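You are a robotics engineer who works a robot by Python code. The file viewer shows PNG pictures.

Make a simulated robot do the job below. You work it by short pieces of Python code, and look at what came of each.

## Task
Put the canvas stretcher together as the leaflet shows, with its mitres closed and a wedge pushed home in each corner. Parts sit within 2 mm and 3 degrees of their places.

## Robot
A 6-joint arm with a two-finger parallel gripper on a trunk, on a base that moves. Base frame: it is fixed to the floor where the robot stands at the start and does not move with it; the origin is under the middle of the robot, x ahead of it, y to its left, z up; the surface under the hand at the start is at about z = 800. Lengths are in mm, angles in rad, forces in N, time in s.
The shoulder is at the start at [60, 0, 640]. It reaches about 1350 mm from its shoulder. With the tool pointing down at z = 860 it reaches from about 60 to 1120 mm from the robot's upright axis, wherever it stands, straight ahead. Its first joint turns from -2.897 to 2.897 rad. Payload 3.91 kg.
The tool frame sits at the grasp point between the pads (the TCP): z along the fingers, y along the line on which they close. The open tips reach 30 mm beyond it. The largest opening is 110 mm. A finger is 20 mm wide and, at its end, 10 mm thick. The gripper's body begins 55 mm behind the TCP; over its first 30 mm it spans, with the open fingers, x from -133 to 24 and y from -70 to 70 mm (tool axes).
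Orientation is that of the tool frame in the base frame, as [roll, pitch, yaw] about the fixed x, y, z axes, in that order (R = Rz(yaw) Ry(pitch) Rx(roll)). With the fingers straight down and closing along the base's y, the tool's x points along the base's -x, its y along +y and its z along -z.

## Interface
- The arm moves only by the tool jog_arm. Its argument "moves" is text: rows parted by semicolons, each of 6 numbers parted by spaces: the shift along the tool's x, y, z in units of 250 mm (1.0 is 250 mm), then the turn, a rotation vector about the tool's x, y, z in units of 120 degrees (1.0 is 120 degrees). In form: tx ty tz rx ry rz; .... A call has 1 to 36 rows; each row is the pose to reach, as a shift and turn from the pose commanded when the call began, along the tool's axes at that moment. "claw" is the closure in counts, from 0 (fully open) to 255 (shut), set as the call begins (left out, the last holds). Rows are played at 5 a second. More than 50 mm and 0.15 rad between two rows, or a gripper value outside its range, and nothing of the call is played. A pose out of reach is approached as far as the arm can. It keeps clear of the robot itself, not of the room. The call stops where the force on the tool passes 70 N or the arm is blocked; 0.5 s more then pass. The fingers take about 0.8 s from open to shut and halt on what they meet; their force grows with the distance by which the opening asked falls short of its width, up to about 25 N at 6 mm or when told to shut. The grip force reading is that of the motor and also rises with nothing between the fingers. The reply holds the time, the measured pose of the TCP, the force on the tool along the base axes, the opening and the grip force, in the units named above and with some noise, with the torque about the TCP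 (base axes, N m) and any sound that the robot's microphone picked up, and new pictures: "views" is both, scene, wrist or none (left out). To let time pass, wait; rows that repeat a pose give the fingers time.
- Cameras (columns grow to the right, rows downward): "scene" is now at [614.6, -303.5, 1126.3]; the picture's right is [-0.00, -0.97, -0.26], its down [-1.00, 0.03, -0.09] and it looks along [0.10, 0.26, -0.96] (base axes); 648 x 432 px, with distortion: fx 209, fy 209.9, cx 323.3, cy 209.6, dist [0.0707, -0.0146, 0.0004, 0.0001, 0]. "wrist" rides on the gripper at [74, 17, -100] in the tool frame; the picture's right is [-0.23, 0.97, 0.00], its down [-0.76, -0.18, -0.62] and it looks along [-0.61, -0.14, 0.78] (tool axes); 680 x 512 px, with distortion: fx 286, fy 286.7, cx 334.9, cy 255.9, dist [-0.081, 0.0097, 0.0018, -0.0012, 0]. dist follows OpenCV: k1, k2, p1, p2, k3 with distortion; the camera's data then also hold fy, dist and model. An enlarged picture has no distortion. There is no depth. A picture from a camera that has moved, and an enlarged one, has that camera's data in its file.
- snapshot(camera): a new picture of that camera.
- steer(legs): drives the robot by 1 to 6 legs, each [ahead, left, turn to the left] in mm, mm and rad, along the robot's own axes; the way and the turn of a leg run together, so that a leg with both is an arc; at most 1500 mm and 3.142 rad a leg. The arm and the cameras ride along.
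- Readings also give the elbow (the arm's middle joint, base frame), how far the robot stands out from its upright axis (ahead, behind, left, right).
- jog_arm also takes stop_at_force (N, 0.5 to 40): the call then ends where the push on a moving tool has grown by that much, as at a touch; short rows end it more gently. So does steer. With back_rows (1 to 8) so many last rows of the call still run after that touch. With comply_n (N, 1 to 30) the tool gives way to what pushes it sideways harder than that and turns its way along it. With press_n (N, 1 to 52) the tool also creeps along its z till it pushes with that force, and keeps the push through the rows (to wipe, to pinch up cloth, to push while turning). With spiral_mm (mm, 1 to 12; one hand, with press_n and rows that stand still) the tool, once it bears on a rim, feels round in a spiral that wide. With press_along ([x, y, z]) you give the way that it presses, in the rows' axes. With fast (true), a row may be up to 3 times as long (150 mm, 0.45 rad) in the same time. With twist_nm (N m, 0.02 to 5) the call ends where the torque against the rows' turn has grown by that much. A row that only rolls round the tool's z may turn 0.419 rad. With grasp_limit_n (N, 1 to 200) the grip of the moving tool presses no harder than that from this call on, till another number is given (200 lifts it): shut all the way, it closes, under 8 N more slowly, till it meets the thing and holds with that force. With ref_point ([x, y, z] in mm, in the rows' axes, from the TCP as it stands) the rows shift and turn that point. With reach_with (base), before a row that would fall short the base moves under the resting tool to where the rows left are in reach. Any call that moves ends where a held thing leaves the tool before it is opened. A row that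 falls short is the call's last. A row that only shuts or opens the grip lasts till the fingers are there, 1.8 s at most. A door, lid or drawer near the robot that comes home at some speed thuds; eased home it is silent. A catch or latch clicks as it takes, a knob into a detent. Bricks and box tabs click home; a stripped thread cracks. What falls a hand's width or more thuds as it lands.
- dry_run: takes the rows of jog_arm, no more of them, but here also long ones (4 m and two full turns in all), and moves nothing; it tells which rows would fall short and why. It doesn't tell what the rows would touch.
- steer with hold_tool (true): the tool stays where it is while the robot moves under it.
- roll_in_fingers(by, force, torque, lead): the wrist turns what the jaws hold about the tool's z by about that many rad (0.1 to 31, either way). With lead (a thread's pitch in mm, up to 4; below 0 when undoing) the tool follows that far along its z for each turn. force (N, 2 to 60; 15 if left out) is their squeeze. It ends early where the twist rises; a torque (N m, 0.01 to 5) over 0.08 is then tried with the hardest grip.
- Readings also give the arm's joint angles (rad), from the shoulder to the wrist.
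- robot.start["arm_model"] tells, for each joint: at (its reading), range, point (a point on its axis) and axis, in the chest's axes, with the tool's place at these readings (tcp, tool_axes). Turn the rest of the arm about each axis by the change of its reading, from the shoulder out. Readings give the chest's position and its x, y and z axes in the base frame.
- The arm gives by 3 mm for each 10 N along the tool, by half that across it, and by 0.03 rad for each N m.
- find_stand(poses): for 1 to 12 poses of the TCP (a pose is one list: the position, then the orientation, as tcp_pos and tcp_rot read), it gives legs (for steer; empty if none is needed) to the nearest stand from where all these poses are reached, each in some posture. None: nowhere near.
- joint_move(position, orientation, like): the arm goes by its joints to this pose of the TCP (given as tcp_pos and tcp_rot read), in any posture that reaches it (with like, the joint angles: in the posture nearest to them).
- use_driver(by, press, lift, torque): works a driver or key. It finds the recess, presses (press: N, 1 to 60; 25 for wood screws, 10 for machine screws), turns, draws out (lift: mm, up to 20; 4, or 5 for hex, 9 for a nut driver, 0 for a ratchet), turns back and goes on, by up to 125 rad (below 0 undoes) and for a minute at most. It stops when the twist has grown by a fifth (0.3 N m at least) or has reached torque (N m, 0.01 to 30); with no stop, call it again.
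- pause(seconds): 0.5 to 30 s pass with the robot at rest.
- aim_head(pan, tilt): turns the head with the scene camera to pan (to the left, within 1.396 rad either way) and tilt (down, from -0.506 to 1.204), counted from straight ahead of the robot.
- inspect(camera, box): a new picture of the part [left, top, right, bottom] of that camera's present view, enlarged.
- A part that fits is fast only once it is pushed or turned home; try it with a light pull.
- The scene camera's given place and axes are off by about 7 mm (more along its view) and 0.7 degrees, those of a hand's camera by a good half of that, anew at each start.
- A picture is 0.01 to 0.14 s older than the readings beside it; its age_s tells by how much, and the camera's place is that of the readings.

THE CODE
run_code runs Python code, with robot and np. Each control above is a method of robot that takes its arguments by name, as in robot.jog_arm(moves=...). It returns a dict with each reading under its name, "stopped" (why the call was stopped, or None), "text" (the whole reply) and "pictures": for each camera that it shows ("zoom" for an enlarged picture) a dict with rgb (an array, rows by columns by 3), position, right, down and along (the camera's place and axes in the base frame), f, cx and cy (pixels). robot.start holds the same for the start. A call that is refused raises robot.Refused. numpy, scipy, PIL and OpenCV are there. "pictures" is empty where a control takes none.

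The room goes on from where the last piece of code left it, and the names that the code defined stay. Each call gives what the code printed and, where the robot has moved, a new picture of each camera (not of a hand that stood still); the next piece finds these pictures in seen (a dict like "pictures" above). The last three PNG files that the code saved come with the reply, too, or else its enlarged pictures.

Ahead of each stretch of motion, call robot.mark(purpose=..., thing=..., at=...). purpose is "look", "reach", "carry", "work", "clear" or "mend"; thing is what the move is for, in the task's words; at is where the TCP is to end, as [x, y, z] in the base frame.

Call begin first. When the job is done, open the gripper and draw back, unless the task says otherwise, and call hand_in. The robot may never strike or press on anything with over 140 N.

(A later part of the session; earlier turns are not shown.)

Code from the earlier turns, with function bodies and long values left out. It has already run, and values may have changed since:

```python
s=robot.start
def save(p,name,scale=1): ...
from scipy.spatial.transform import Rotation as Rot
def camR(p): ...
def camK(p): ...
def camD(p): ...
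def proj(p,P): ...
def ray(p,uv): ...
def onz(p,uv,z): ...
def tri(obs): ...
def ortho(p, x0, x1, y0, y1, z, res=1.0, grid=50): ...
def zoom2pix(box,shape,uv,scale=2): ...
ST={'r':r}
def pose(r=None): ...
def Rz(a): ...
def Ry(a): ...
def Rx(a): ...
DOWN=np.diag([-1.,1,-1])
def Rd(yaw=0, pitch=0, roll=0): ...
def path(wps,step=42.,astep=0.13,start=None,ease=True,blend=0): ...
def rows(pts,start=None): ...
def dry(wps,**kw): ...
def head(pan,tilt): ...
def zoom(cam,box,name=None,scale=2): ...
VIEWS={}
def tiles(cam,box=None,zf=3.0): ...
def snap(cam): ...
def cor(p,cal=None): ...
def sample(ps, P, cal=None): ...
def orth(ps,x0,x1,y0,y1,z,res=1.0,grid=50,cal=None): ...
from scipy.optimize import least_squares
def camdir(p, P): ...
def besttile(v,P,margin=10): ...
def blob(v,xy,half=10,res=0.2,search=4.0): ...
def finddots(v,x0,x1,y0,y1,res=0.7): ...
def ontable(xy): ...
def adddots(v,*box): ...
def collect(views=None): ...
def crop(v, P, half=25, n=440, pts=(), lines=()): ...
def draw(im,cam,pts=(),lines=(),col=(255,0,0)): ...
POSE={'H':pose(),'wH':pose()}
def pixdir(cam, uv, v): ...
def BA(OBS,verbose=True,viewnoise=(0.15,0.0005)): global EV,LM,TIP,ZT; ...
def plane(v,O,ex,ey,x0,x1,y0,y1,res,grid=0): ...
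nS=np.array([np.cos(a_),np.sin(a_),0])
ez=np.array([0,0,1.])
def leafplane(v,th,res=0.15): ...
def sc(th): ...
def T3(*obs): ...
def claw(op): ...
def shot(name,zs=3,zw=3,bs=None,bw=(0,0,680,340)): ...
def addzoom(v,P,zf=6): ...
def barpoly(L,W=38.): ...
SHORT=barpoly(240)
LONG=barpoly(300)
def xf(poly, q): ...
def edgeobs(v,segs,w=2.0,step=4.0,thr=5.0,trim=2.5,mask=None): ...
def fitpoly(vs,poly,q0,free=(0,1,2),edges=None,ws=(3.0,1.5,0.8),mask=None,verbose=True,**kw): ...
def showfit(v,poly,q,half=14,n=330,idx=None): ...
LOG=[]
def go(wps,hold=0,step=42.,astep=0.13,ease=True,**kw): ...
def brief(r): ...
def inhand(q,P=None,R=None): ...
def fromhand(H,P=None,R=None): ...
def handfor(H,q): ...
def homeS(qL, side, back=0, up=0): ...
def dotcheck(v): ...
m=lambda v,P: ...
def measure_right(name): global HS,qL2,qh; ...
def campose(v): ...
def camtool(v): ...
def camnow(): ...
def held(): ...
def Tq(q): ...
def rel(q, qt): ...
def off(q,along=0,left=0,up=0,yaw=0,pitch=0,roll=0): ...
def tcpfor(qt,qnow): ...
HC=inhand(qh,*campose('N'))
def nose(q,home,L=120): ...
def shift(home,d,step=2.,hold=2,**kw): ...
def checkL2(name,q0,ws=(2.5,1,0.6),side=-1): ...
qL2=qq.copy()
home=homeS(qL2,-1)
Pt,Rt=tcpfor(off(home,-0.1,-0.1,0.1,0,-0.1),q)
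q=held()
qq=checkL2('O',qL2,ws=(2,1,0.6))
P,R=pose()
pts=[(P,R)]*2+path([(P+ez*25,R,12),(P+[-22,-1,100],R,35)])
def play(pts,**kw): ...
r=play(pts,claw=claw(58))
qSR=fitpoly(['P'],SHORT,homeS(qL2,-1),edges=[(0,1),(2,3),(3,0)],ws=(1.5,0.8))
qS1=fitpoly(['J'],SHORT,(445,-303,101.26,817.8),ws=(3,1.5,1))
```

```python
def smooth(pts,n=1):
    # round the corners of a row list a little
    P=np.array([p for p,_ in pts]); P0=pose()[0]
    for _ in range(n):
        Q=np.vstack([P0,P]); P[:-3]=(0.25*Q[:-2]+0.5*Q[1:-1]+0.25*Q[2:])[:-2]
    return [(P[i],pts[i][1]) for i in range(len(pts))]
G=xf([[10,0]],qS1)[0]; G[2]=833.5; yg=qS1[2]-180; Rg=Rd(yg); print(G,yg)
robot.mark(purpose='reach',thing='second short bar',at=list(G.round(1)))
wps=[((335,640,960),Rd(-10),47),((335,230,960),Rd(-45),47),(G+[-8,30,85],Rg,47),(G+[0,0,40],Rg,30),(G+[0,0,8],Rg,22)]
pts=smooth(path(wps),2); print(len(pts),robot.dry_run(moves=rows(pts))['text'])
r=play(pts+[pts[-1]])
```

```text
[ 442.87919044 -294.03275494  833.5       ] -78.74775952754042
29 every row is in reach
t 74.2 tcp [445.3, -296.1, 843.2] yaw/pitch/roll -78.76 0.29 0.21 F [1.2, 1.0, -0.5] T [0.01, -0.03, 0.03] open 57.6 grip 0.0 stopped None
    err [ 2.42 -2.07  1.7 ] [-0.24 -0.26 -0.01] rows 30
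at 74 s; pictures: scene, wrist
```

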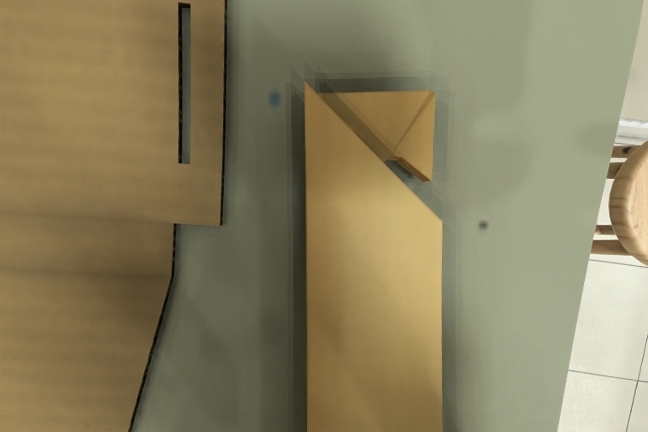

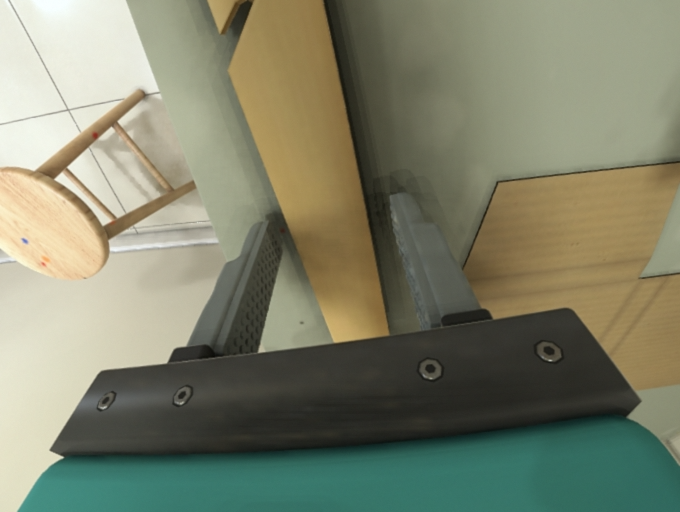

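```python
# tool pose in the head camera's axes (head at pan 0, tilt 0.05), from the views so far
def toolincam(v):
    P,R=POSE[v]; Pc,Rc=campose(v); return Rc.T@(P-Pc),Rc.T@R
tt=[toolincam(v) for v in ('J','K','L','M','N','O','P')]
CT=[np.mean([t[0] for t in tt],0),Rot.from_matrix(np.array([t[1] for t in tt])).mean().as_matrix()]
print('held bar in that tool frame',(CT[1].T@(HC[0]-CT[0])).round(2),Rot.from_matrix(DOWN@CT[1].T@HC[1]).as_euler('ZYX',degrees=True).round(2))
CT[0]=CT[0]+CT[1]@np.array([0,(CT[1].T@(HC[0]-CT[0]))[1],0])
def tpose():
    Pc,Rc=camnow(); return Pc+Rc@CT[0],Rc@CT[1]
def goto(wps,hold=0,ease=True,sm=0,**kw):
    # like go, but from the hand's pose as the head camera gives it
    st=tpose(); pts=path(wps,start=st,ease=ease)
    if sm: pts=smooth(pts,sm)
    pts+=[pts[-1]]*hold; assert len(pts)<=36,len(pts)
    r=robot.jog_arm(moves=rows(pts,st),**kw); ST['r']=r; brief(r); P,R=tpose()
    print('    true',P.round(2),'err',(P-pts[-1][0]).round(2),np.degrees(Rot.from_matrix(R@pts[-1][1].T).as_rotvec()).round(2),'rows',len(pts)); return r
shot('Q',3,0,bs=[216,0,500,432])
qS1=fitpoly(['Q'],SHORT,qS1,edges=[(0,1),(2,3),(3,0)],ws=(2.5,1,0.6),step=2)
G=xf([[10,0]],qS1)[0]; G[2]=834; Rg=Rd(qS1[2]-180)
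r=goto([(G,Rg,5)],hold=1,ease=False)
P,R=pose(); r=play([(P,R)]*5,claw=255)
shot('Q',3,0,bs=[216,0,500,432])
qh=fitpoly(['Q'],SHORT,qS1,free=(0,1,2,3),edges=[(0,1),(2,3),(3,0)],ws=(2.5,1,0.6),step=2)
HC1=HC; HC=inhand(qh,*campose('Q')); print((CT[1].T@(HC[0]-CT[0])).round(2))
save(VIEWS['Q'][0],'a.png')
```

```text
held bar in that tool frame [-10.76   0.58  17.62] [-0.13 -0.08 -0.12]
fit [ 445.46 -304.23  101.25  817.8     0.      0.  ] n 104 | Q(0-1):49/0.01 Q(2-3):29/0.01 Q(3-0):26/-0.00
t 75.1 tcp [441.4, -293.5, 833.8] yaw/pitch/roll -78.76 0.29 0.21 F [-0.2, -0.1, 0.3] T [-0.02, 0.01, -0.03] open 57.6 grip 0.1 stopped None
    true [ 442.38 -293.41  834.42] err [-1.13  1.    0.42] [-0.08 -0.2   0.06] rows 4
t 76.7 tcp [441.8, -293.3, 833.8] yaw/pitch/roll -78.70 0.17 -0.09 F [-1.3, -0.5, 2.3] T [0.08, 0.04, 0.06] open 37.6 grip 25.0 stopped None
    ['mean force: [-0.76, -0.26, 1.17]']
    err [0.4 0.2 0. ] [0.05 0.31 0.06] rows 5
fit [ 444.95 -304.62  101.29  817.66    0.      0.  ] n 97 | Q(0-1):45/0.00 Q(2-3):26/0.00 Q(3-0):26/-0.00
[-11.58  -0.17  16.82]
at 77 s; pictures: scene, wrist, a.png
```

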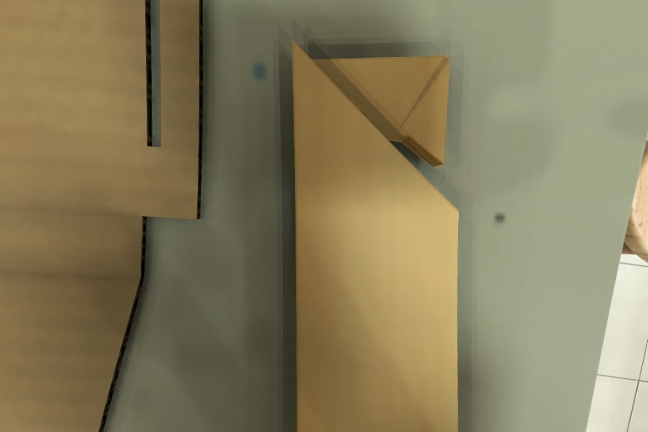

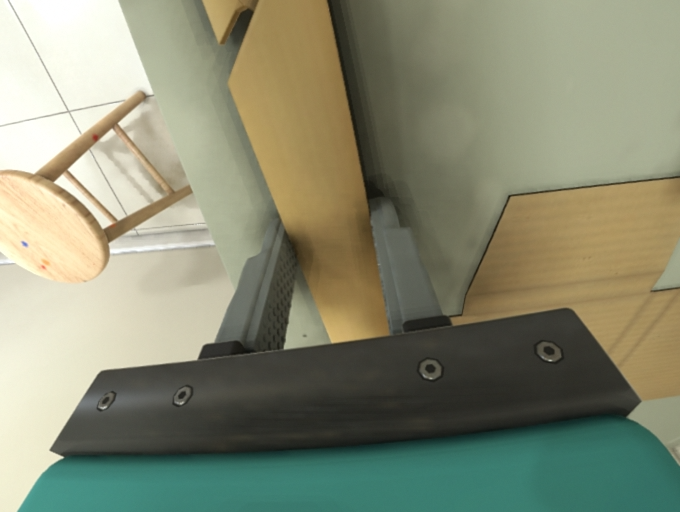

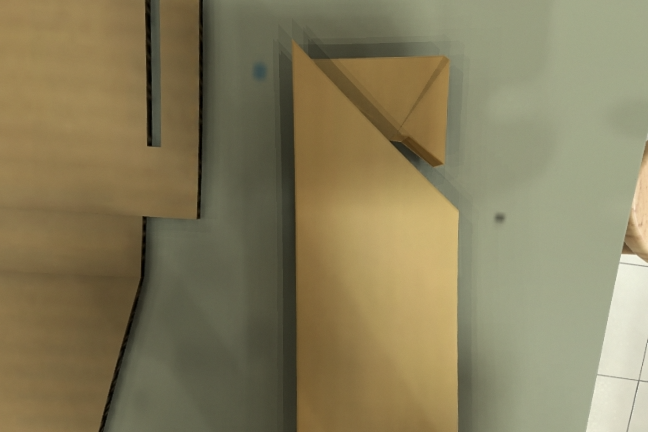

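```python
SHORTL=SHORT@np.array([[-1,0],[0,-1]])     # same bar, x towards the long bar, outer edge at +y
qh[2]-=180; HC=inhand(qh,*campose('Q'))
def homeS(qL,side,back=0,up=0):
    c=xf([[side*131,101+back]],qL)[0]; return np.array([c[0],c[1],qL[2]-90,qL[3]+up,0,0])
qL2=np.array([522.15,979.9,92.48,817.7,0,0])
def tcpq(qt):   # true tool pose that puts the held part at qt
    Pc,Rc=handfor(HC,qt); return Pc+Rc@CT[0],Rc@CT[1]
Pt,Rt=tcpq(homeS(qL2,1,55,60)); print(Pt)
robot.mark(purpose='carry',thing='second short bar',at=list(tcpq(homeS(qL2,1,40))[0].round(1)))
P,R=tpose()
wps=[(P+[-2,3,35],R,20),((410,-150,950),Rd(-72),47),((330,230,965),Rd(-50),47),((325,640,965),Rd(-20),47),(Pt+[-5,-60,35],Rt,47),(Pt,Rt,35)]
pts=path(wps); print(len(pts),robot.dry_run(moves=rows(pts))['text'])
r=goto(wps,sm=2)
shot('R',3,0,bs=[0,0,648,300])
m=lambda v,P:(P[1]<1085 or P[0]>520)
qq=fitpoly(['R'],LONG,qL2,edges=[(0,1),(2,3),(1,2)],mask=m,step=2,ws=(2,1,0.6)); print(rel(qq,qL2))
qh=fitpoly(['R'],SHORTL,fromhand(HC,*campose('R')),free=(0,1,2,3),edges=[(0,1),(2,3),(3,0)],ws=(1.0,0.6),step=2); print(rel(qh,fromhand(HC,*campose('R'))))
save(orth(VIEWS['R'],400,600,900,1250,817.7,0.3,20),'a.png')
```

```text
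[ 349.02638328 1103.6918373   894.49686749]
35 every row is in reach
t 85.3 tcp [349.8, 1101.4, 894.8] yaw/pitch/roll 2.27 0.17 0.26 F [0.0, 0.1, -1.1] T [0.0, 0.03, -0.04] open 37.6 grip 24.7 stopped None
    true [ 349.3  1102.82  895.84] err [ 0.27 -0.87  1.34] [ 0.19 -0.   -0.15] rows 35
fit [522.38 979.61  92.48 817.7    0.     0.  ] n 127 | R(0-1):69/-0.06 R(2-3):48/-0.05 R(1-2):10/-0.00
[-0.3  -0.21  0.    0.   -0.    0.  ]
fit [ 359.83 1103.39    2.28  879.05    0.01    0.19] n 94 | R(0-1):44/0.00 R(2-3):24/-0.00 R(3-0):26/-0.00
[-1.06  0.25  0.01 -0.05  0.   -0.  ]
at 85 s; pictures: scene, wrist, a.png
```

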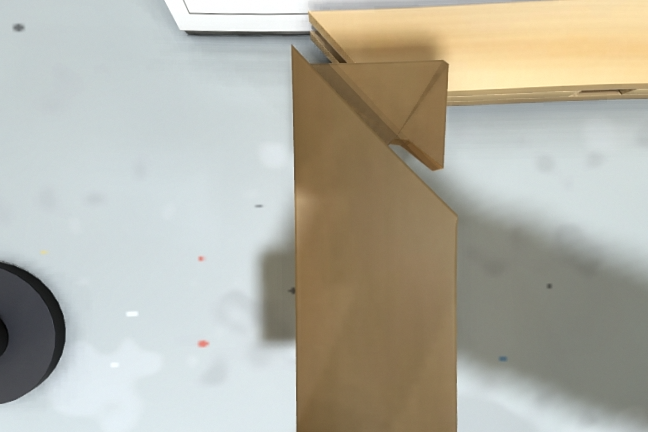

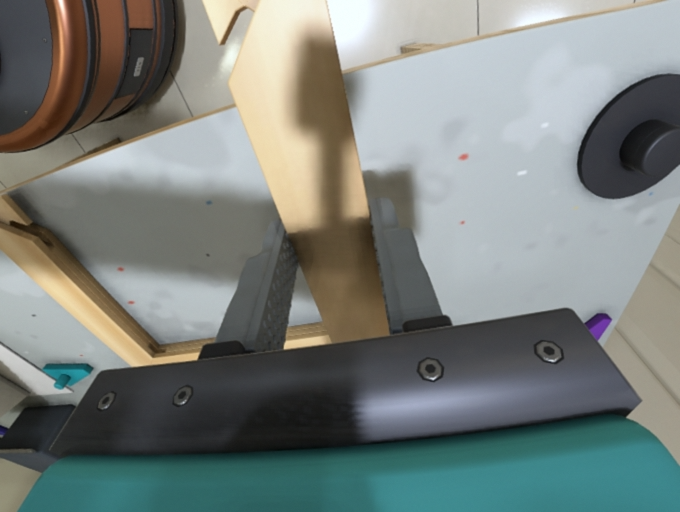

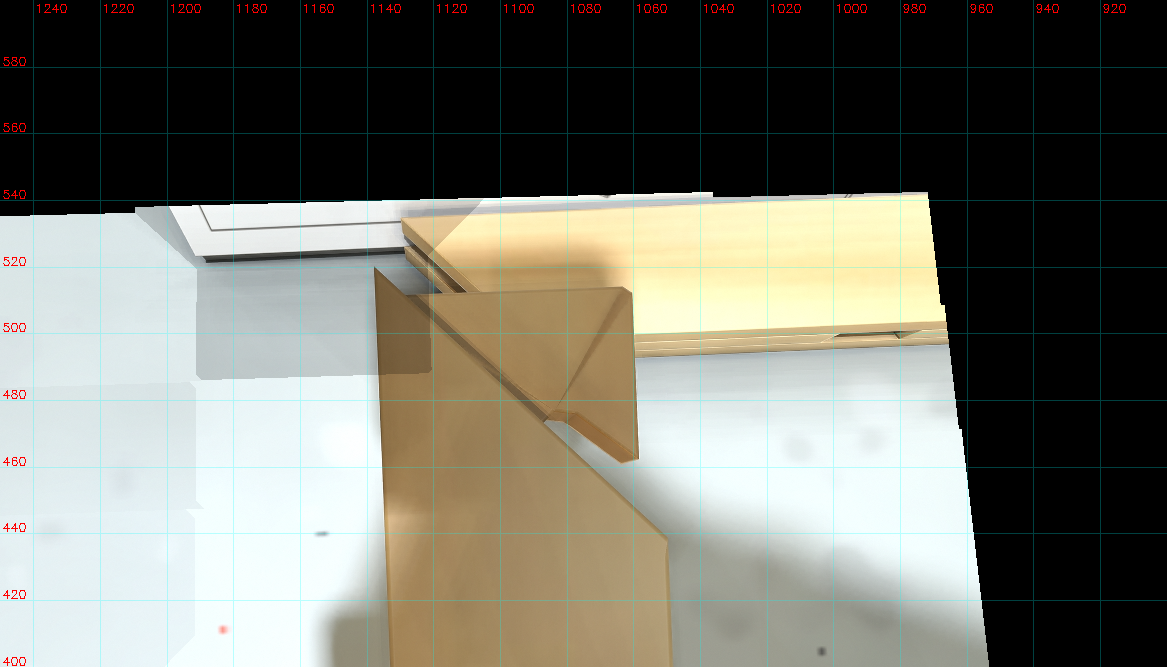

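```python
q5=fitpoly(['R'],SHORTL,qh,free=(0,1,2,3,4),edges=[(0,1),(2,3),(3,0)],ws=(0.6,),step=2); print(rel(q5,qh))
print(camtool('Q'),camtool('R'))
HC=inhand(qh,*campose('R'))
qL2=np.array([522.25,979.75,92.48,817.7,0,0]); home=homeS(qL2,1)
Pt,Rt=tcpq(off(home,-44,0,1.6))
r=goto([(Pt+ez*22-nS*2,Rt,30),(Pt,Rt,10)],hold=2)
def measL(name):
    global HC
    shot(name,3,0,bs=[216,0,648,432])
    q=fitpoly([name],SHORTL,fromhand(HC,*campose(name)),free=(0,1,2,3),edges=[(0,1),(2,3),(3,0)],ws=(1.5,0.6),step=2,verbose=False)
    print('slip',rel(q,fromhand(HC,*campose(name)))); HC=inhand(q,*campose(name))
    qq=fitpoly([name],LONG,qL2,edges=[(0,1),(2,3),(1,2)],step=1.5,ws=(1.5,0.8,0.5),trim=1.0)
    print('L2 moved',rel(qq,qL2)); h=homeS(qq,1); print('rel nominal',rel(q,home),nose(q,home),' rel seen',rel(q,h),nose(q,h)); return q,qq
q,qq=measL('S')
V=xf(LONG,qL2)
im,c=crop('S',V[2]-[3,0,6],16,800,[V[2],V[2]-ez*6,V[2]-ez*12,V[2]-ez*18]); save(im,'a.png')
```

```text
fit [ 359.83 1103.39    2.28  879.05    0.01    0.19] n 95 | R(0-1):44/0.00 R(2-3):25/-0.00 R(3-0):26/-0.00
[ 0.  0.  0. -0. -0. -0.]
(array([-105.09,    0.79,  -31.29]), array([ -3.  ,  -0.19, -90.01])) (array([-104.53,    1.41,  -31.68]), array([ -2.99,  -0.03, -90.08]))
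t 87.0 tcp [361.9, 1105.2, 836.2] yaw/pitch/roll 2.50 -0.00 -0.03 F [1.0, -0.9, -0.7] T [0.04, 0.02, 0.01] open 37.6 grip 25.1 stopped None
    ['mean force: [0.67, 0.16, -0.51]']
    true [ 361.44 1105.31  835.94] err [ 0.26  1.51 -0.15] [ 0.02  0.1  -0.18] rows 8
slip [-0.   -0.08  0.01  0.05 -0.   -0.  ]
fit [521.9  979.12  92.47 817.7    0.     0.  ] n 27 | S(2-3):24/-0.01 S(1-2):3/0.01
L2 moved [-0.61  0.38  0.   -0.01 -0.    0.  ]
rel nominal [-43.71   1.39   1.44  -0.14  -0.1    0.03] [-43.71   1.1    1.23]  rel seen [-43.35   1.97   1.44  -0.12  -0.1    0.03] [-43.35   1.72   1.23]
at 87 s; pictures: scene, wrist, a.png
```

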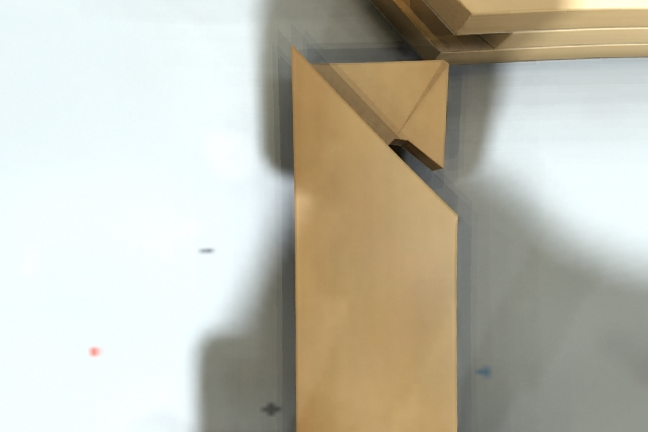

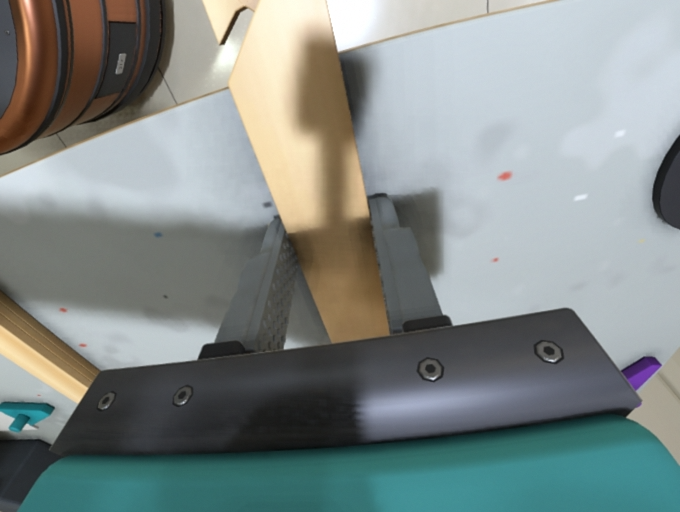

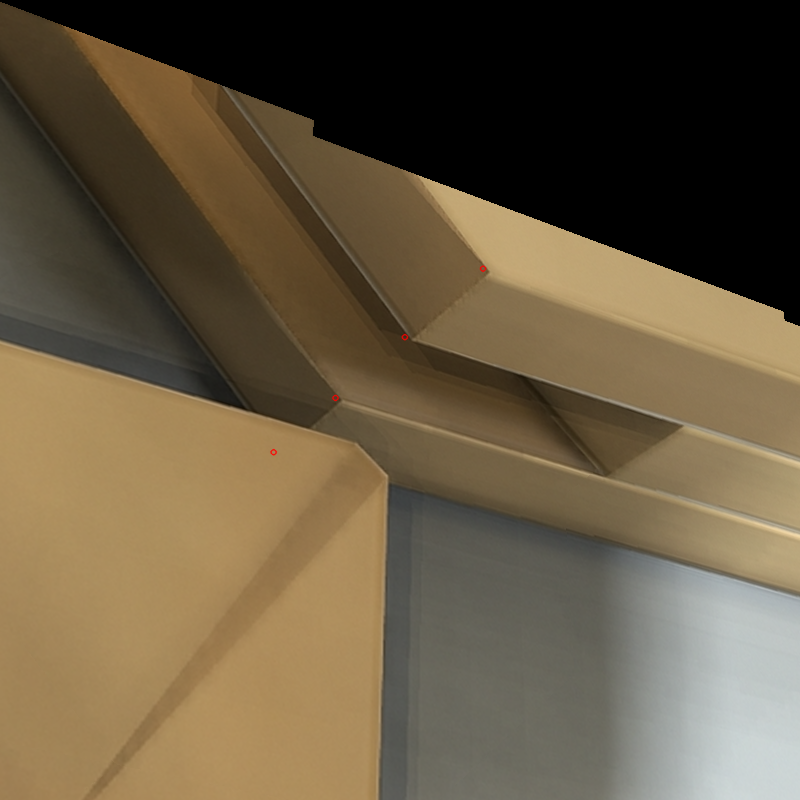

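```python
robot.mark(purpose='work',thing='second short bar into the long bar',at=list(tcpq(home)[0].round(1)))
r=shift(home,[4,-1.2,-1.15],2.0,hold=3)
q=held(); print('rel',rel(q,home),'nose',nose(q,home))
```

```text
t 88.3 tcp [365.4, 1102.2, 835.6] yaw/pitch/roll 2.50 -0.00 0.03 F [0.3, 0.6, -0.4] T [-0.04, 0.03, 0.04] open 37.6 grip 25.6 stopped None
    ['mean force: [-0.15, -0.06, -0.66]']
    err [-0.55 -1.97  0.55] [0.07 0.   0.  ] rows 6
rel [-39.86   0.02   1.04  -0.13  -0.1    0.04] nose [-39.86  -0.25   0.83]
at 88 s; pictures: scene, wrist
```

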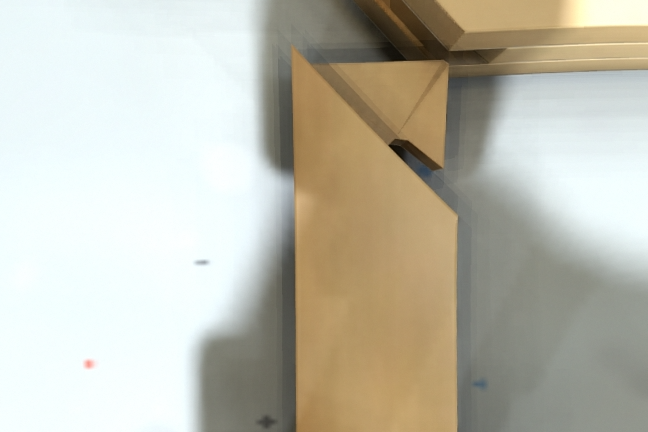

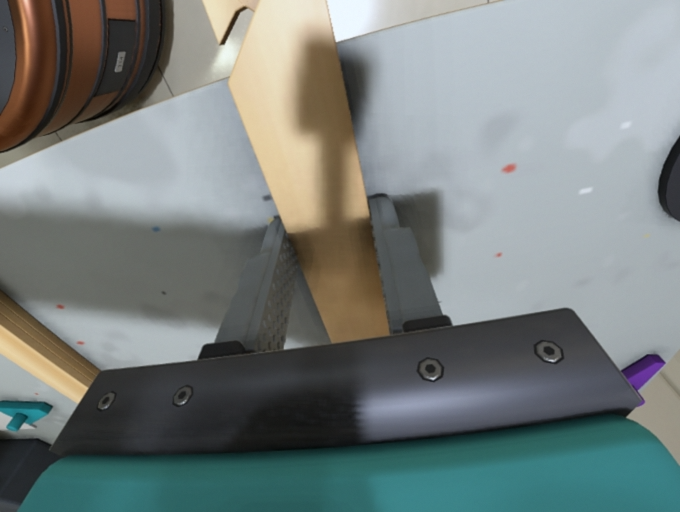

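```python
r=shift(home,[0.7,0.2,-1.0],2.0,hold=3)
q=held(); n_=nose(q,home); print('rel',rel(q,home),'nose',n_)
if abs(n_[2])<0.4:
    r=shift(home,[10,0.1-n_[1],-0.1],2.5,stop_at_force=6)
    q,qq=measL('S')
    save(orth(VIEWS['S'],460,560,1020,1160,817.7,0.12,10),'a.png')
```

```text
t 89.2 tcp [365.2, 1102.7, 835.0] yaw/pitch/roll 2.50 -0.00 0.03 F [-0.5, -0.1, -0.8] T [-0.04, 0.04, 0.0] open 37.6 grip 25.0 stopped None
    ['mean force: [-0.32, 0.07, -0.88]']
    err [-0.89  0.27  0.4 ] [-0. -0.  0.] rows 4
rel [-39.07  -0.21   0.35  -0.13  -0.1    0.03] nose [-39.07  -0.48   0.14]
t 90.8 tcp [375.8, 1103.8, 834.4] yaw/pitch/roll 2.50 -0.00 0.03 F [0.2, -0.7, 0.0] T [-0.01, -0.02, -0.02] open 37.6 grip 24.5 stopped None
    ['mean force: [0.09, -0.03, -0.46]']
    err [ 0.63  0.09 -0.5 ] [-0. -0.  0.] rows 7
slip [ 0.02  0.    0.06  0.   -0.   -0.  ]
fit [522.22 979.31  92.43 817.7    0.     0.  ] n 40 | S(2-3):25/-0.01 S(1-2):15/-0.00
L2 moved [-0.44  0.05  0.   -0.05 -0.    0.  ]
rel nominal [-29.34   0.08   0.22  -0.13  -0.1    0.04] [-29.34  -0.19   0.01]  rel seen [-29.41   0.4    0.22  -0.08  -0.1    0.04] [-29.41   0.23   0.01]
at 91 s; pictures: scene, wrist, a.png
```

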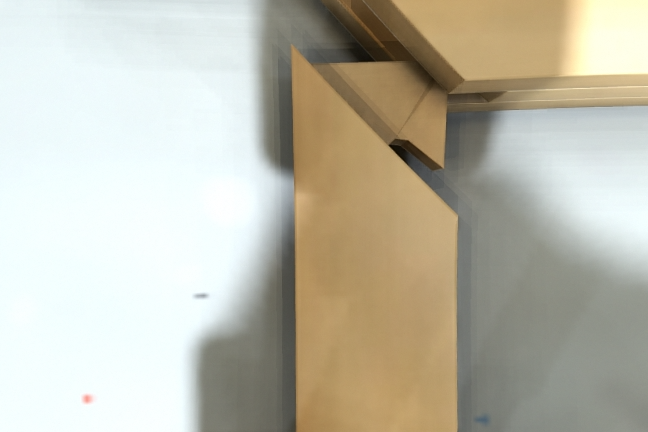

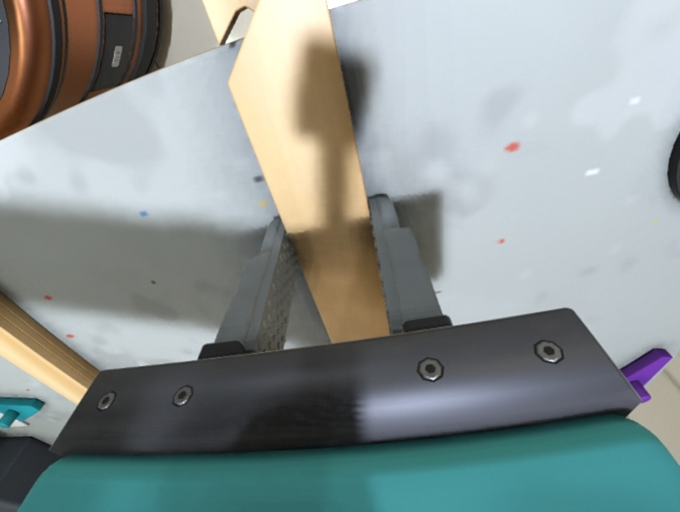

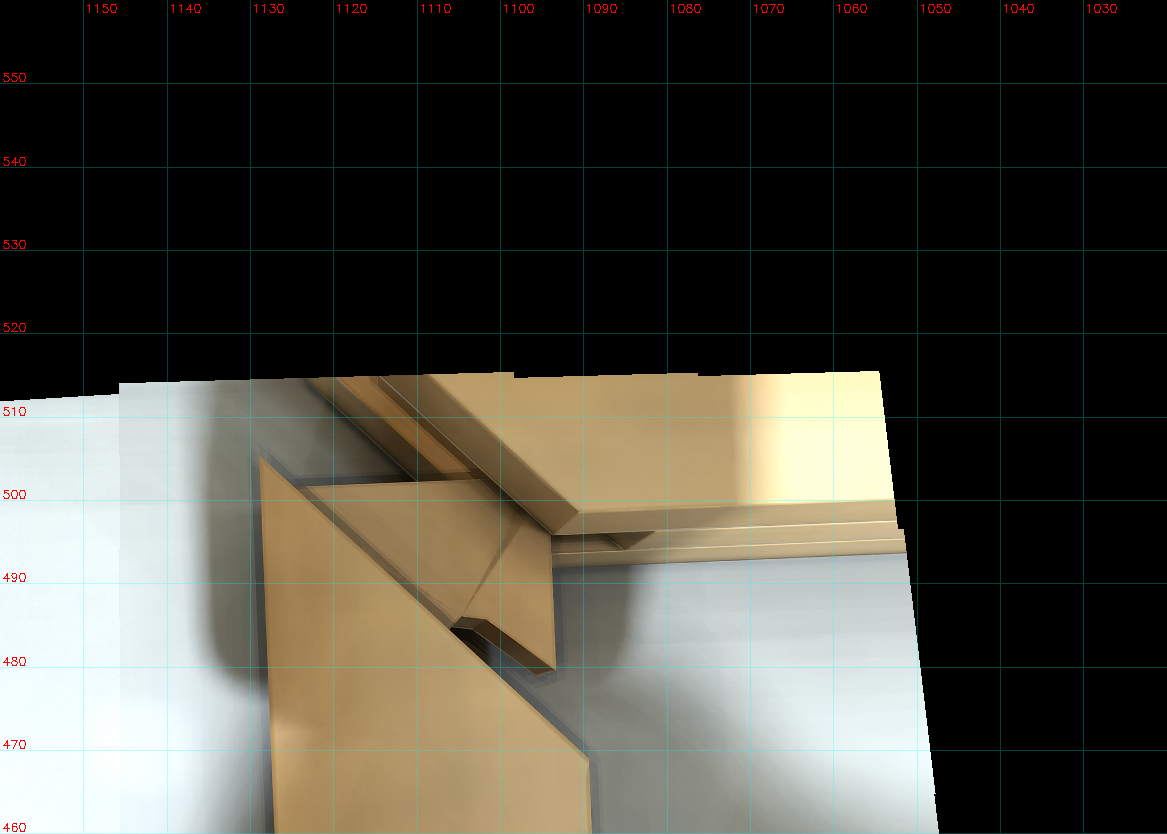

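```python
r=shift(home,[26.5,0.0,-0.1],3.5,stop_at_force=6)
q,qq=measL('S')
save(orth(VIEWS['S'],460,560,1020,1160,817.7,0.12,10),'a.png')
```

```text
t 93.0 tcp [402.1, 1105.0, 834.7] yaw/pitch/roll 2.21 -0.00 0.03 F [0.0, -0.1, 2.4] T [-0.02, 0.27, 0.04] open 37.6 grip 24.8 stopped None
    ['mean force: [-0.59, -0.07, 1.55]']
    err [-0.18  0.05  0.4 ] [ 0.    0.   -0.29] rows 10
slip [ 0.02  0.    0.16  0.01 -0.   -0.  ]
fit [522.68 979.34  92.5  817.7    0.     0.  ] n 110 | S(0-1):49/0.00 S(2-3):26/0.01 S(1-2):35/0.01
L2 moved [-0.43 -0.41  0.    0.02 -0.    0.  ]
rel nominal [-2.22 -0.07  0.11 -0.14 -0.13  0.02] [-2.22 -0.36 -0.16]  rel seen [-2.58  0.4   0.11 -0.16 -0.13  0.02] [-2.58  0.06 -0.16]
at 93 s; pictures: scene, wrist, a.png
```

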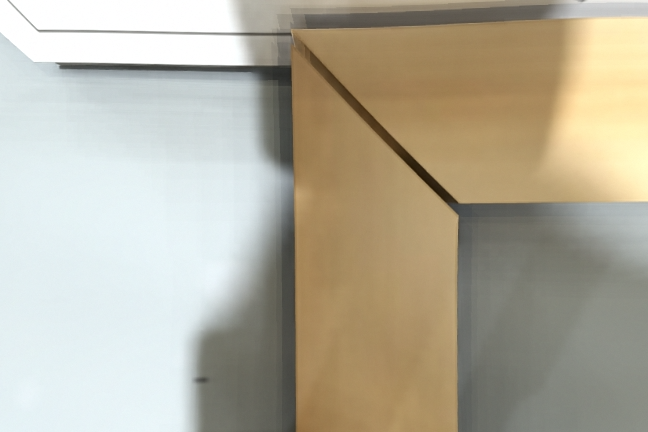

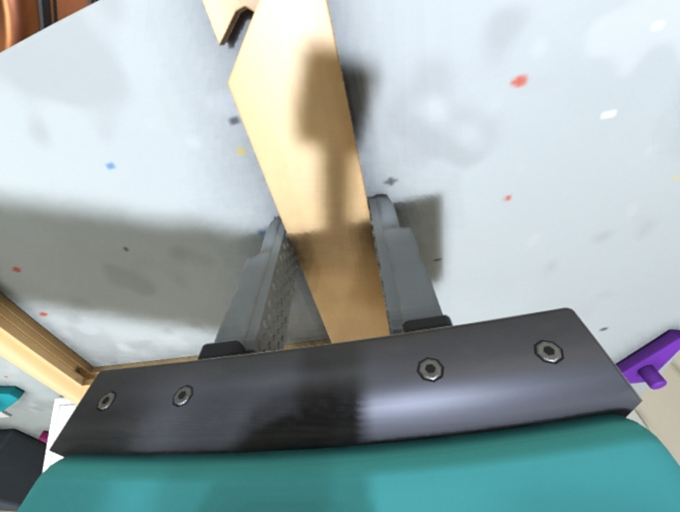

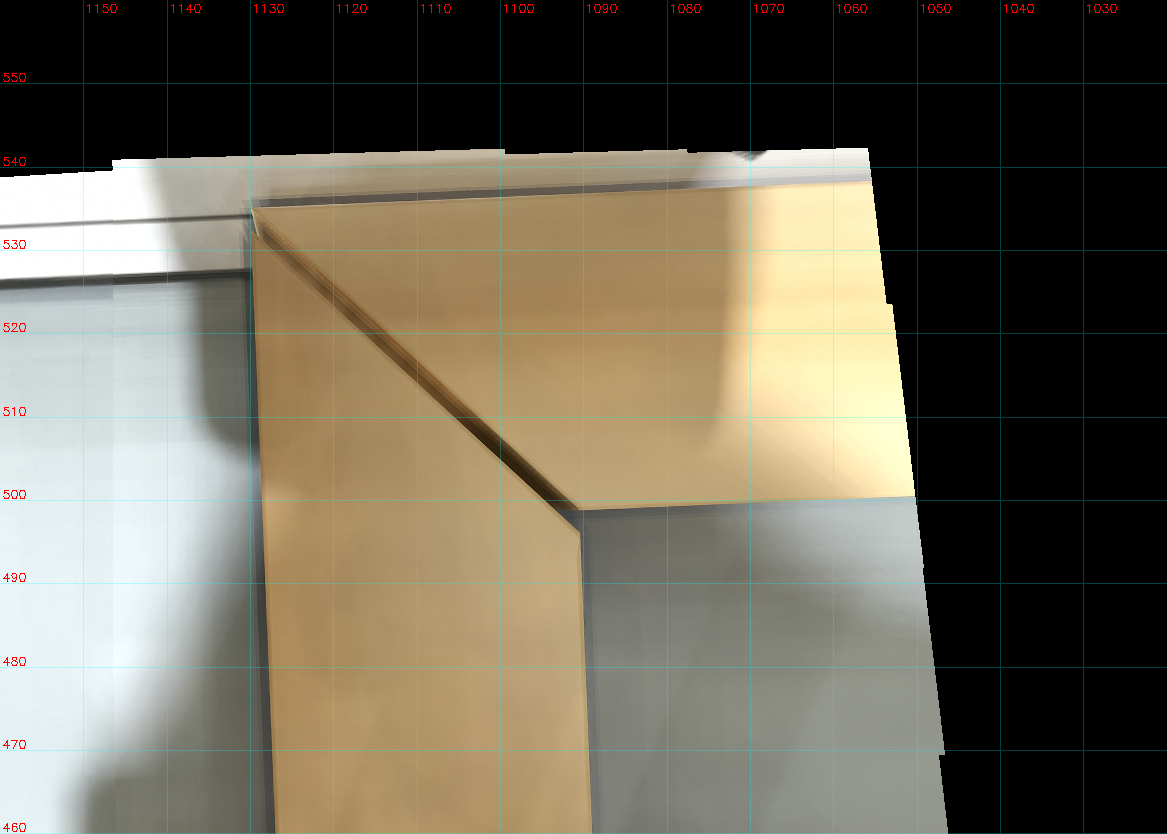

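```python
r=shift(home,[2.45,0.0,0.25],1.0,hold=3)
q,qq=measL('S')
save(orth(VIEWS['S'],460,560,1020,1160,817.7,0.12,10),'a.png')
```

```text
t 94.3 tcp [405.9, 1104.8, 834.4] yaw/pitch/roll 2.33 0.17 -0.03 F [-1.1, 0.2, 1.8] T [0.0, 0.06, 0.02] open 37.6 grip 25.1 stopped None
    ['mean force: [-0.25, -0.49, 1.25]']
    err [ 1.35 -0.31 -0.55] [-0.06 -0.17  0.11] rows 6
slip [ 0.11 -0.01 -0.06  0.02 -0.   -0.  ]
fit [522.71 979.35  92.53 817.7    0.     0.  ] n 111 | S(0-1):49/0.02 S(2-3):27/0.04 S(1-2):35/0.01
L2 moved [-0.41 -0.44  0.    0.05 -0.    0.  ]
rel nominal [ 0.54 -0.15 -0.03 -0.09 -0.08  0.02] [ 0.54 -0.34 -0.2 ]  rel seen [ 0.21  0.35 -0.03 -0.14 -0.08  0.02] [ 0.21  0.06 -0.2 ]
at 94 s; pictures: scene, wrist, a.png
```

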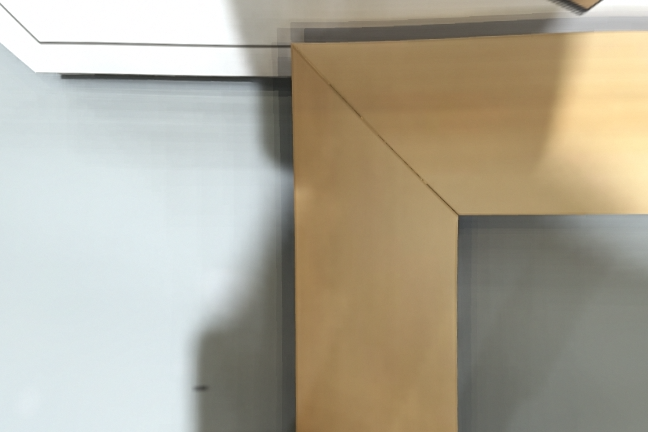

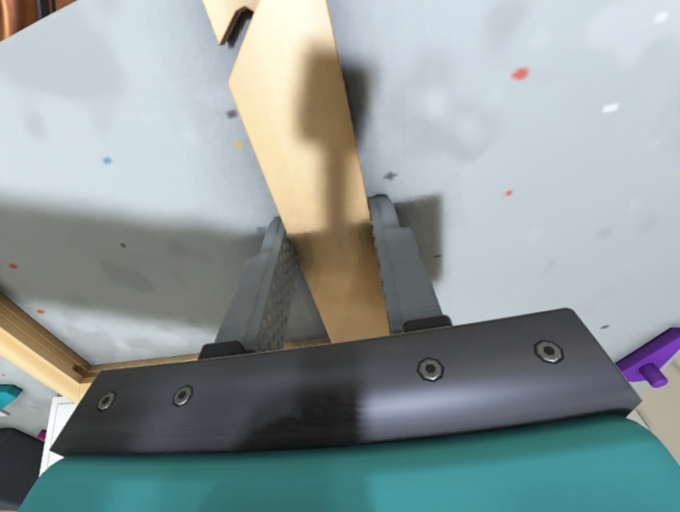

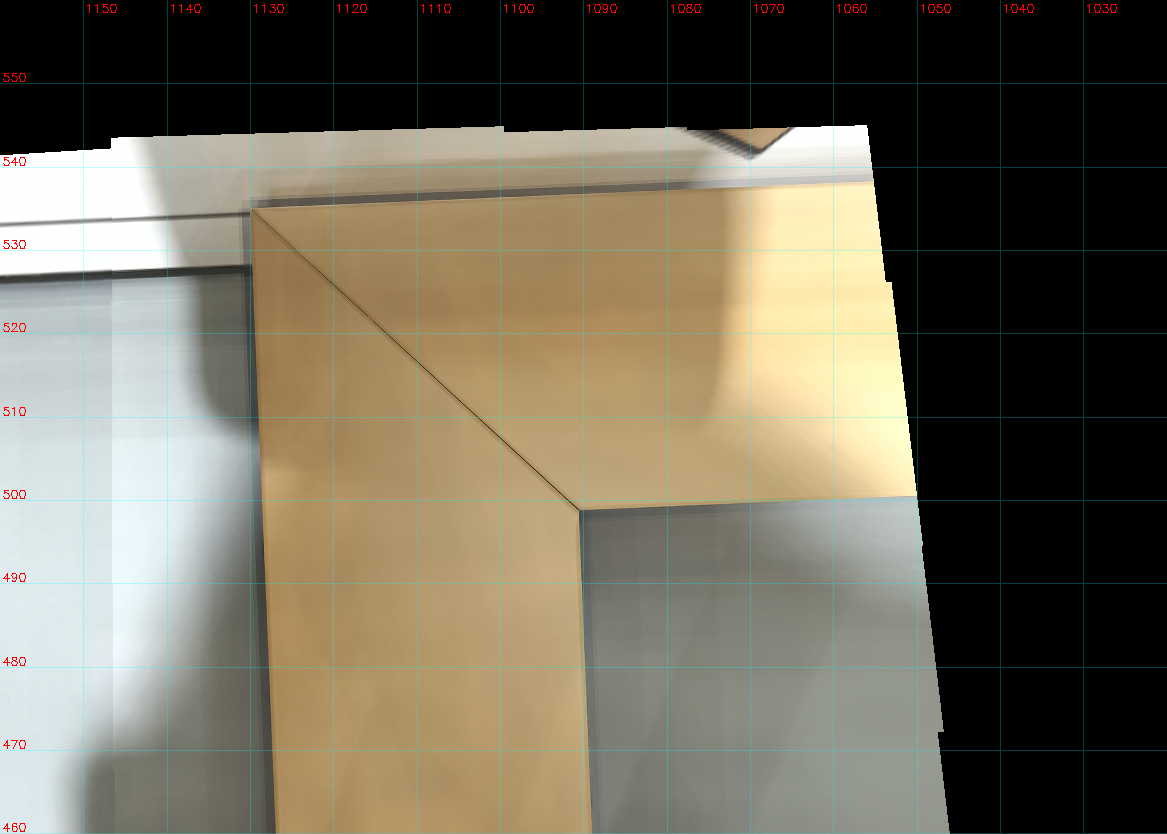

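```python
P,R=pose()
robot.mark(purpose='clear',thing='second short bar',at=[350,985,1000])
pts=[(P,R)]*2+smooth(path([(P+ez*28,R,12),(P+[-15,-25,85],R,35),((350,985,1000),Rd(2.5),42)]))
r=play(pts,claw=claw(56))
shot('U',4,0,bs=[130,90,540,370])
def fitU(v,qL):
    qL=fitpoly([v],LONG,qL,edges=[(0,1),(2,3)],free=(0,2),ws=(1.5,0.8))
    a=fitpoly([v],SHORT,homeS(qL,-1),edges=[(0,1),(2,3),(3,0)],ws=(1.5,0.8)); b=fitpoly([v],SHORTL,homeS(qL,1),edges=[(0,1),(2,3),(1,2)],ws=(1.5,0.8))
    print('right',rel(a,homeS(qL,-1)),'left',rel(b,homeS(qL,1))); return qL,a,b
qL2,qSR,qSL=fitU('U',qL2)
save(orth(VIEWS['U'],270,580,790,1160,817.7,0.3,20),'a.png')
```

```text
t 97.4 tcp [350.7, 985.8, 1000.9] yaw/pitch/roll 2.78 -0.00 0.26 F [0.7, -0.2, 0.8] T [0.01, 0.01, 0.01] open 55.5 grip 0.1 stopped None
    err [0.7 0.8 0.9] [0.26 0.01 0.28] rows 11
fit [522.29 979.75  92.61 817.7    0.     0.  ] n 130 | U(0-1):75/0.08 U(2-3):55/0.05
fit [427.97 844.53   2.49 817.7    0.     0.  ] n 112 | U(0-1):59/-0.05 U(2-3):40/-0.12 U(3-0):13/0.00
fit [ 415.96 1106.23    2.46  817.7     0.      0.  ] n 113 | U(0-1):59/-0.03 U(2-3):41/-0.03 U(1-2):13/0.00
right [ 0.62  0.21  0.   -0.11 -0.    0.  ] left [ 0.53  0.18  0.   -0.14 -0.    0.  ]
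at 97 s; pictures: scene, wrist, a.png
```

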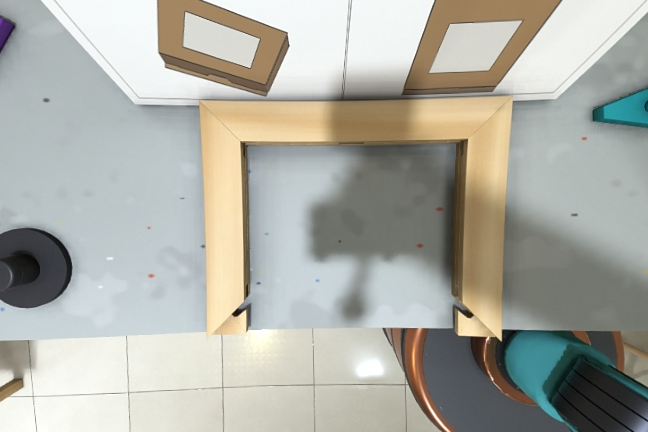

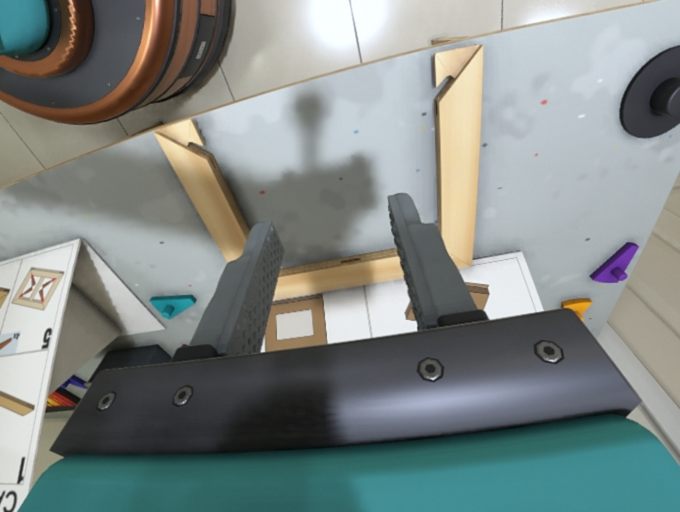

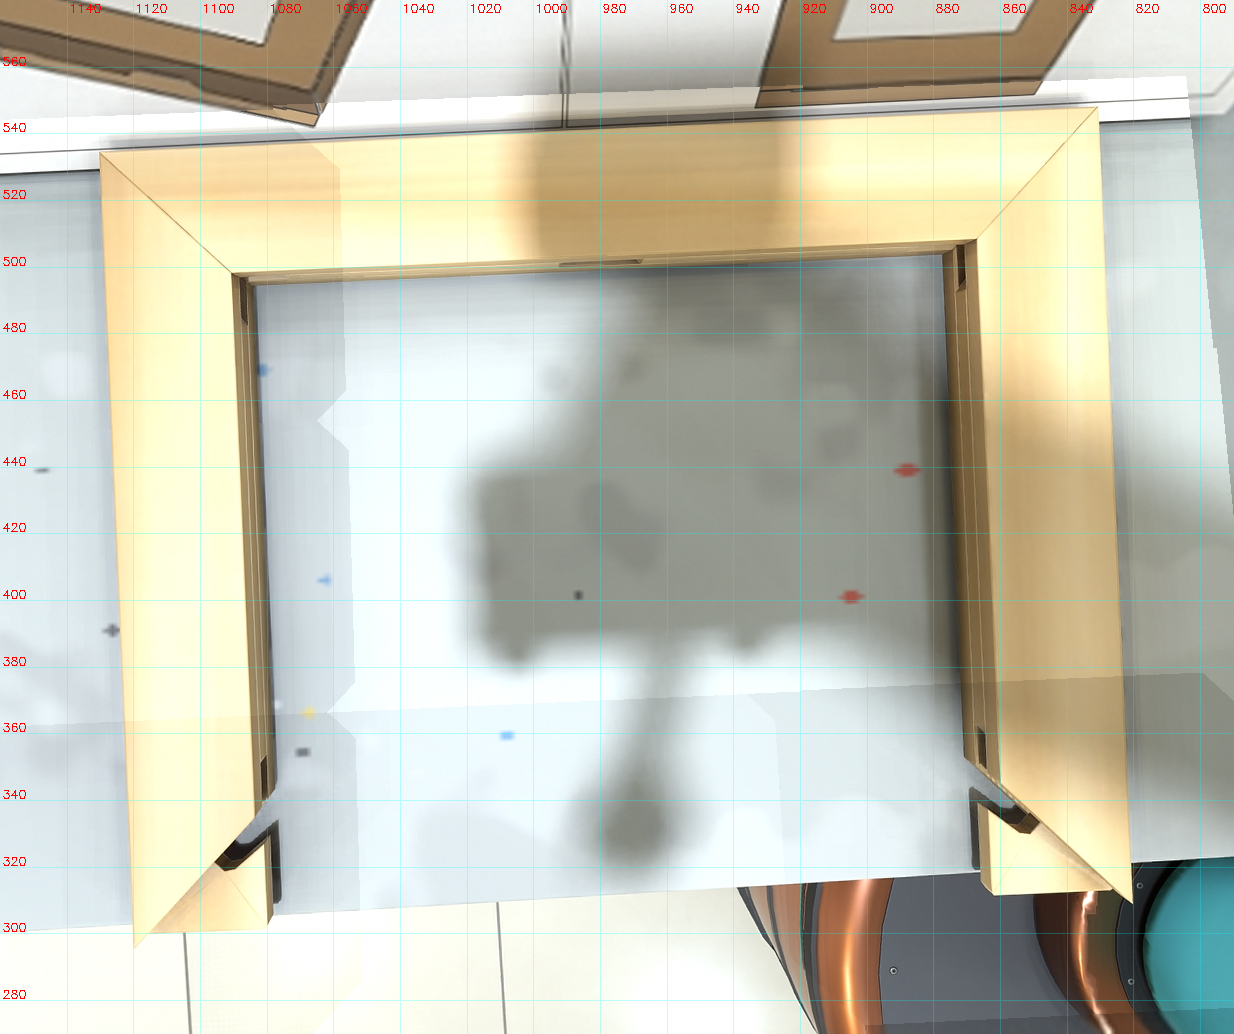

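```python
AM=s['arm_model']; JI=[0,1,3,4,5,6]
def fk(q,chest):
    pts=[np.array(p,float) for p in AM['point']]+[np.array(AM['tcp'],float)]; ax=[np.array(a,float) for a in AM['axis']]; Rt=np.array(AM['tool_axes'],float).T
    for i in JI:
        R=Rot.from_rotvec(ax[i]/np.linalg.norm(ax[i])*(q[i]-AM['at'][i])).as_matrix()
        for j in range(i+1,8): pts[j]=pts[i]+R@(pts[j]-pts[i])
        for j in range(i+1,7): ax[j]=R@ax[j]
        Rt=R@Rt
    return np.array(pts)+chest,Rt
def ik(P,R,chest,q0=None):
    q=np.array(q0 if q0 is not None else ST['r']['joint angles'],float)
    def f(x):
        qq=q.copy(); qq[JI]=x; pts,Rt=fk(qq,chest); return np.r_[pts[7]-P,200*Rot.from_matrix(Rt@R.T).as_rotvec()]
    so=least_squares(f,q[JI]); q[JI]=so.x; return q,fk(q,chest)[0],np.abs(so.fun).max()
def segdist(A,B,C,D,n=60):
    a=A+np.linspace(0,1,n)[:,None]*(B-A); b=C+np.linspace(0,1,n*2)[:,None]*(D-C); return np.linalg.norm(a[:,None]-b[None],axis=2).min()
LF1=[np.array(p,float) for p in ((440,208,805),(580,227,1066),(554,648,1066),(412,630,805))]
LF2=[np.array(p,float) for p in ((550,780,805),(697,786,1066),(678,1207,1066),(531,1201,805))]
def clear(pts):
    fa=pts[4]+(pts[4]-pts[5])/np.linalg.norm(pts[4]-pts[5])*170
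    return [round(min(segdist(A,B,L[i],L[i+1]) for i in range(3))) for L in (LF1,LF2) for A,B in ((fa,pts[5]),(pts[1],pts[3]))]
ch=np.array(ST['r']['chest position']); print(fk(ST['r']['joint angles'],ch)[0].round(),ST['r']['elbow'])
for dx,dy in ((0,0),(0,100),(50,100),(100,100),(130,130),(0,500),(0,750),(80,700)):
    for pit in (0,-10,10):
        q,pts,e=ik(np.array([797,545,836.]),Ry(-pit)@Rd(90),ch+[dx,dy,0],[0,.4,0,1.3,0,1.4,-1.5]); print(dx,dy,pit,clear(pts),pts[3].round(),round(e,1),end=' | ')
    print()
```

```text
[[  68.  454.  490.]
 [  67.  455.  640.]
 [  68.  456.  818.]
 [  90.  501. 1232.]
 [ 173.  661. 1256.]
 [ 344.  987. 1208.]
 [ 345.  988. 1138.]
 [ 345.  988. 1003.]] [93.2, 499.2, 1234.4]
0 0 0 [63, 312, 251, 503] [ 274.  481. 1197.] 0.0 | 0 0 -10 [68, 283, 255, 486] [ 307.  483. 1184.] 0.0 | 0 0 10 [52, 325, 248, 518] [ 243.  478. 1208.] 0.0 | 
0 100 0 [64, 278, 240, 457] [ 271.  552. 1199.] 0.0 | 0 100 -10 [69, 262, 240, 440] [ 304.  552. 1186.] 0.0 | 0 100 10 [53, 292, 240, 472] [ 240.  553. 1209.] 0.0 | 
50 100 0 [70, 252, 240, 437] [ 276.  553. 1213.] 0.0 | 50 100 -10 [78, 239, 241, 422] [ 309.  552. 1203.] 0.0 | 50 100 10 [57, 264, 240, 449] [ 244.  553. 1221.] 0.0 | 
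100 100 0 [75, 223, 240, 412] [ 279.  553. 1224.] 0.0 | 100 100 -10 [84, 211, 241, 401] [ 313.  553. 1216.] 0.0 | 100 100 10 [60, 233, 240, 423] [ 247.  554. 1229.] 0.0 | 
130 130 0 [77, 195, 235, 381] [ 282.  579. 1229.] 0.0 | 130 130 -10 [88, 184, 235, 370] [ 316.  578. 1223.] 0.0 | 130 130 10 [62, 205, 236, 390] [ 249.  581. 1232.] 0.0 | 
0 500 0 [59, 289, 165, 364] [ 328.  808. 1154.] 0.0 | 0 500 -10 [64, 258, 152, 332] [ 356.  800. 1136.] 0.0 | 0 500 10 [50, 319, 177, 385] [ 302.  816. 1169.] 0.0 | 
0 750 0 [86, 302, 104, 289] [ 389.  913. 1046.] 0.0 | 0 750 -10 [105, 278, 82, 250] [ 417.  903. 1015.] 0.0 | 0 750 10 [68, 327, 123, 324] [ 364.  922. 1071.] 0.0 | 
80 700 0 [97, 314, 111, 296] [ 401.  916. 1122.] 0.0 | 80 700 -10 [112, 292, 94, 269] [ 425.  907. 1104.] 0.0 | 80 700 10 [79, 336, 128, 321] [ 378.  925. 1138.] 0.0 |
at 97 s; pictures: none, as the robot has not moved
```

```python
robot.mark(purpose='reach',thing='cross brace',at=[797,540,836])
wps=[((450,850,1125),Rd(30),47),((690,620,1135),Rd(80),47),((785,500,990),Rd(90),42)]
pts=smooth(path(wps),1); print(len(pts),robot.dry_run(moves=rows(pts))['text'])
r=play(pts,claw=claw(48))
shot('V',3,3)
save(orth(VIEWS['V'],600,940,330,780,817.7,0.36,20),'a.png')
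save(orth(VIEWS['wV'],600,940,330,780,817.7,0.36,20),'b.png')
```

```text
19 every row is in reach
t 102.4 tcp [786.0, 499.4, 989.8] yaw/pitch/roll 89.93 -0.40 0.21 F [0.4, 0.2, 0.1] T [0.0, -0.04, -0.01] open 47.7 grip 0.0 stopped None
    err [ 1.  -0.6 -0.2] [-0.4   0.21 -0.07] rows 19
at 102 s; pictures: scene, wrist, a.png, b.png
```

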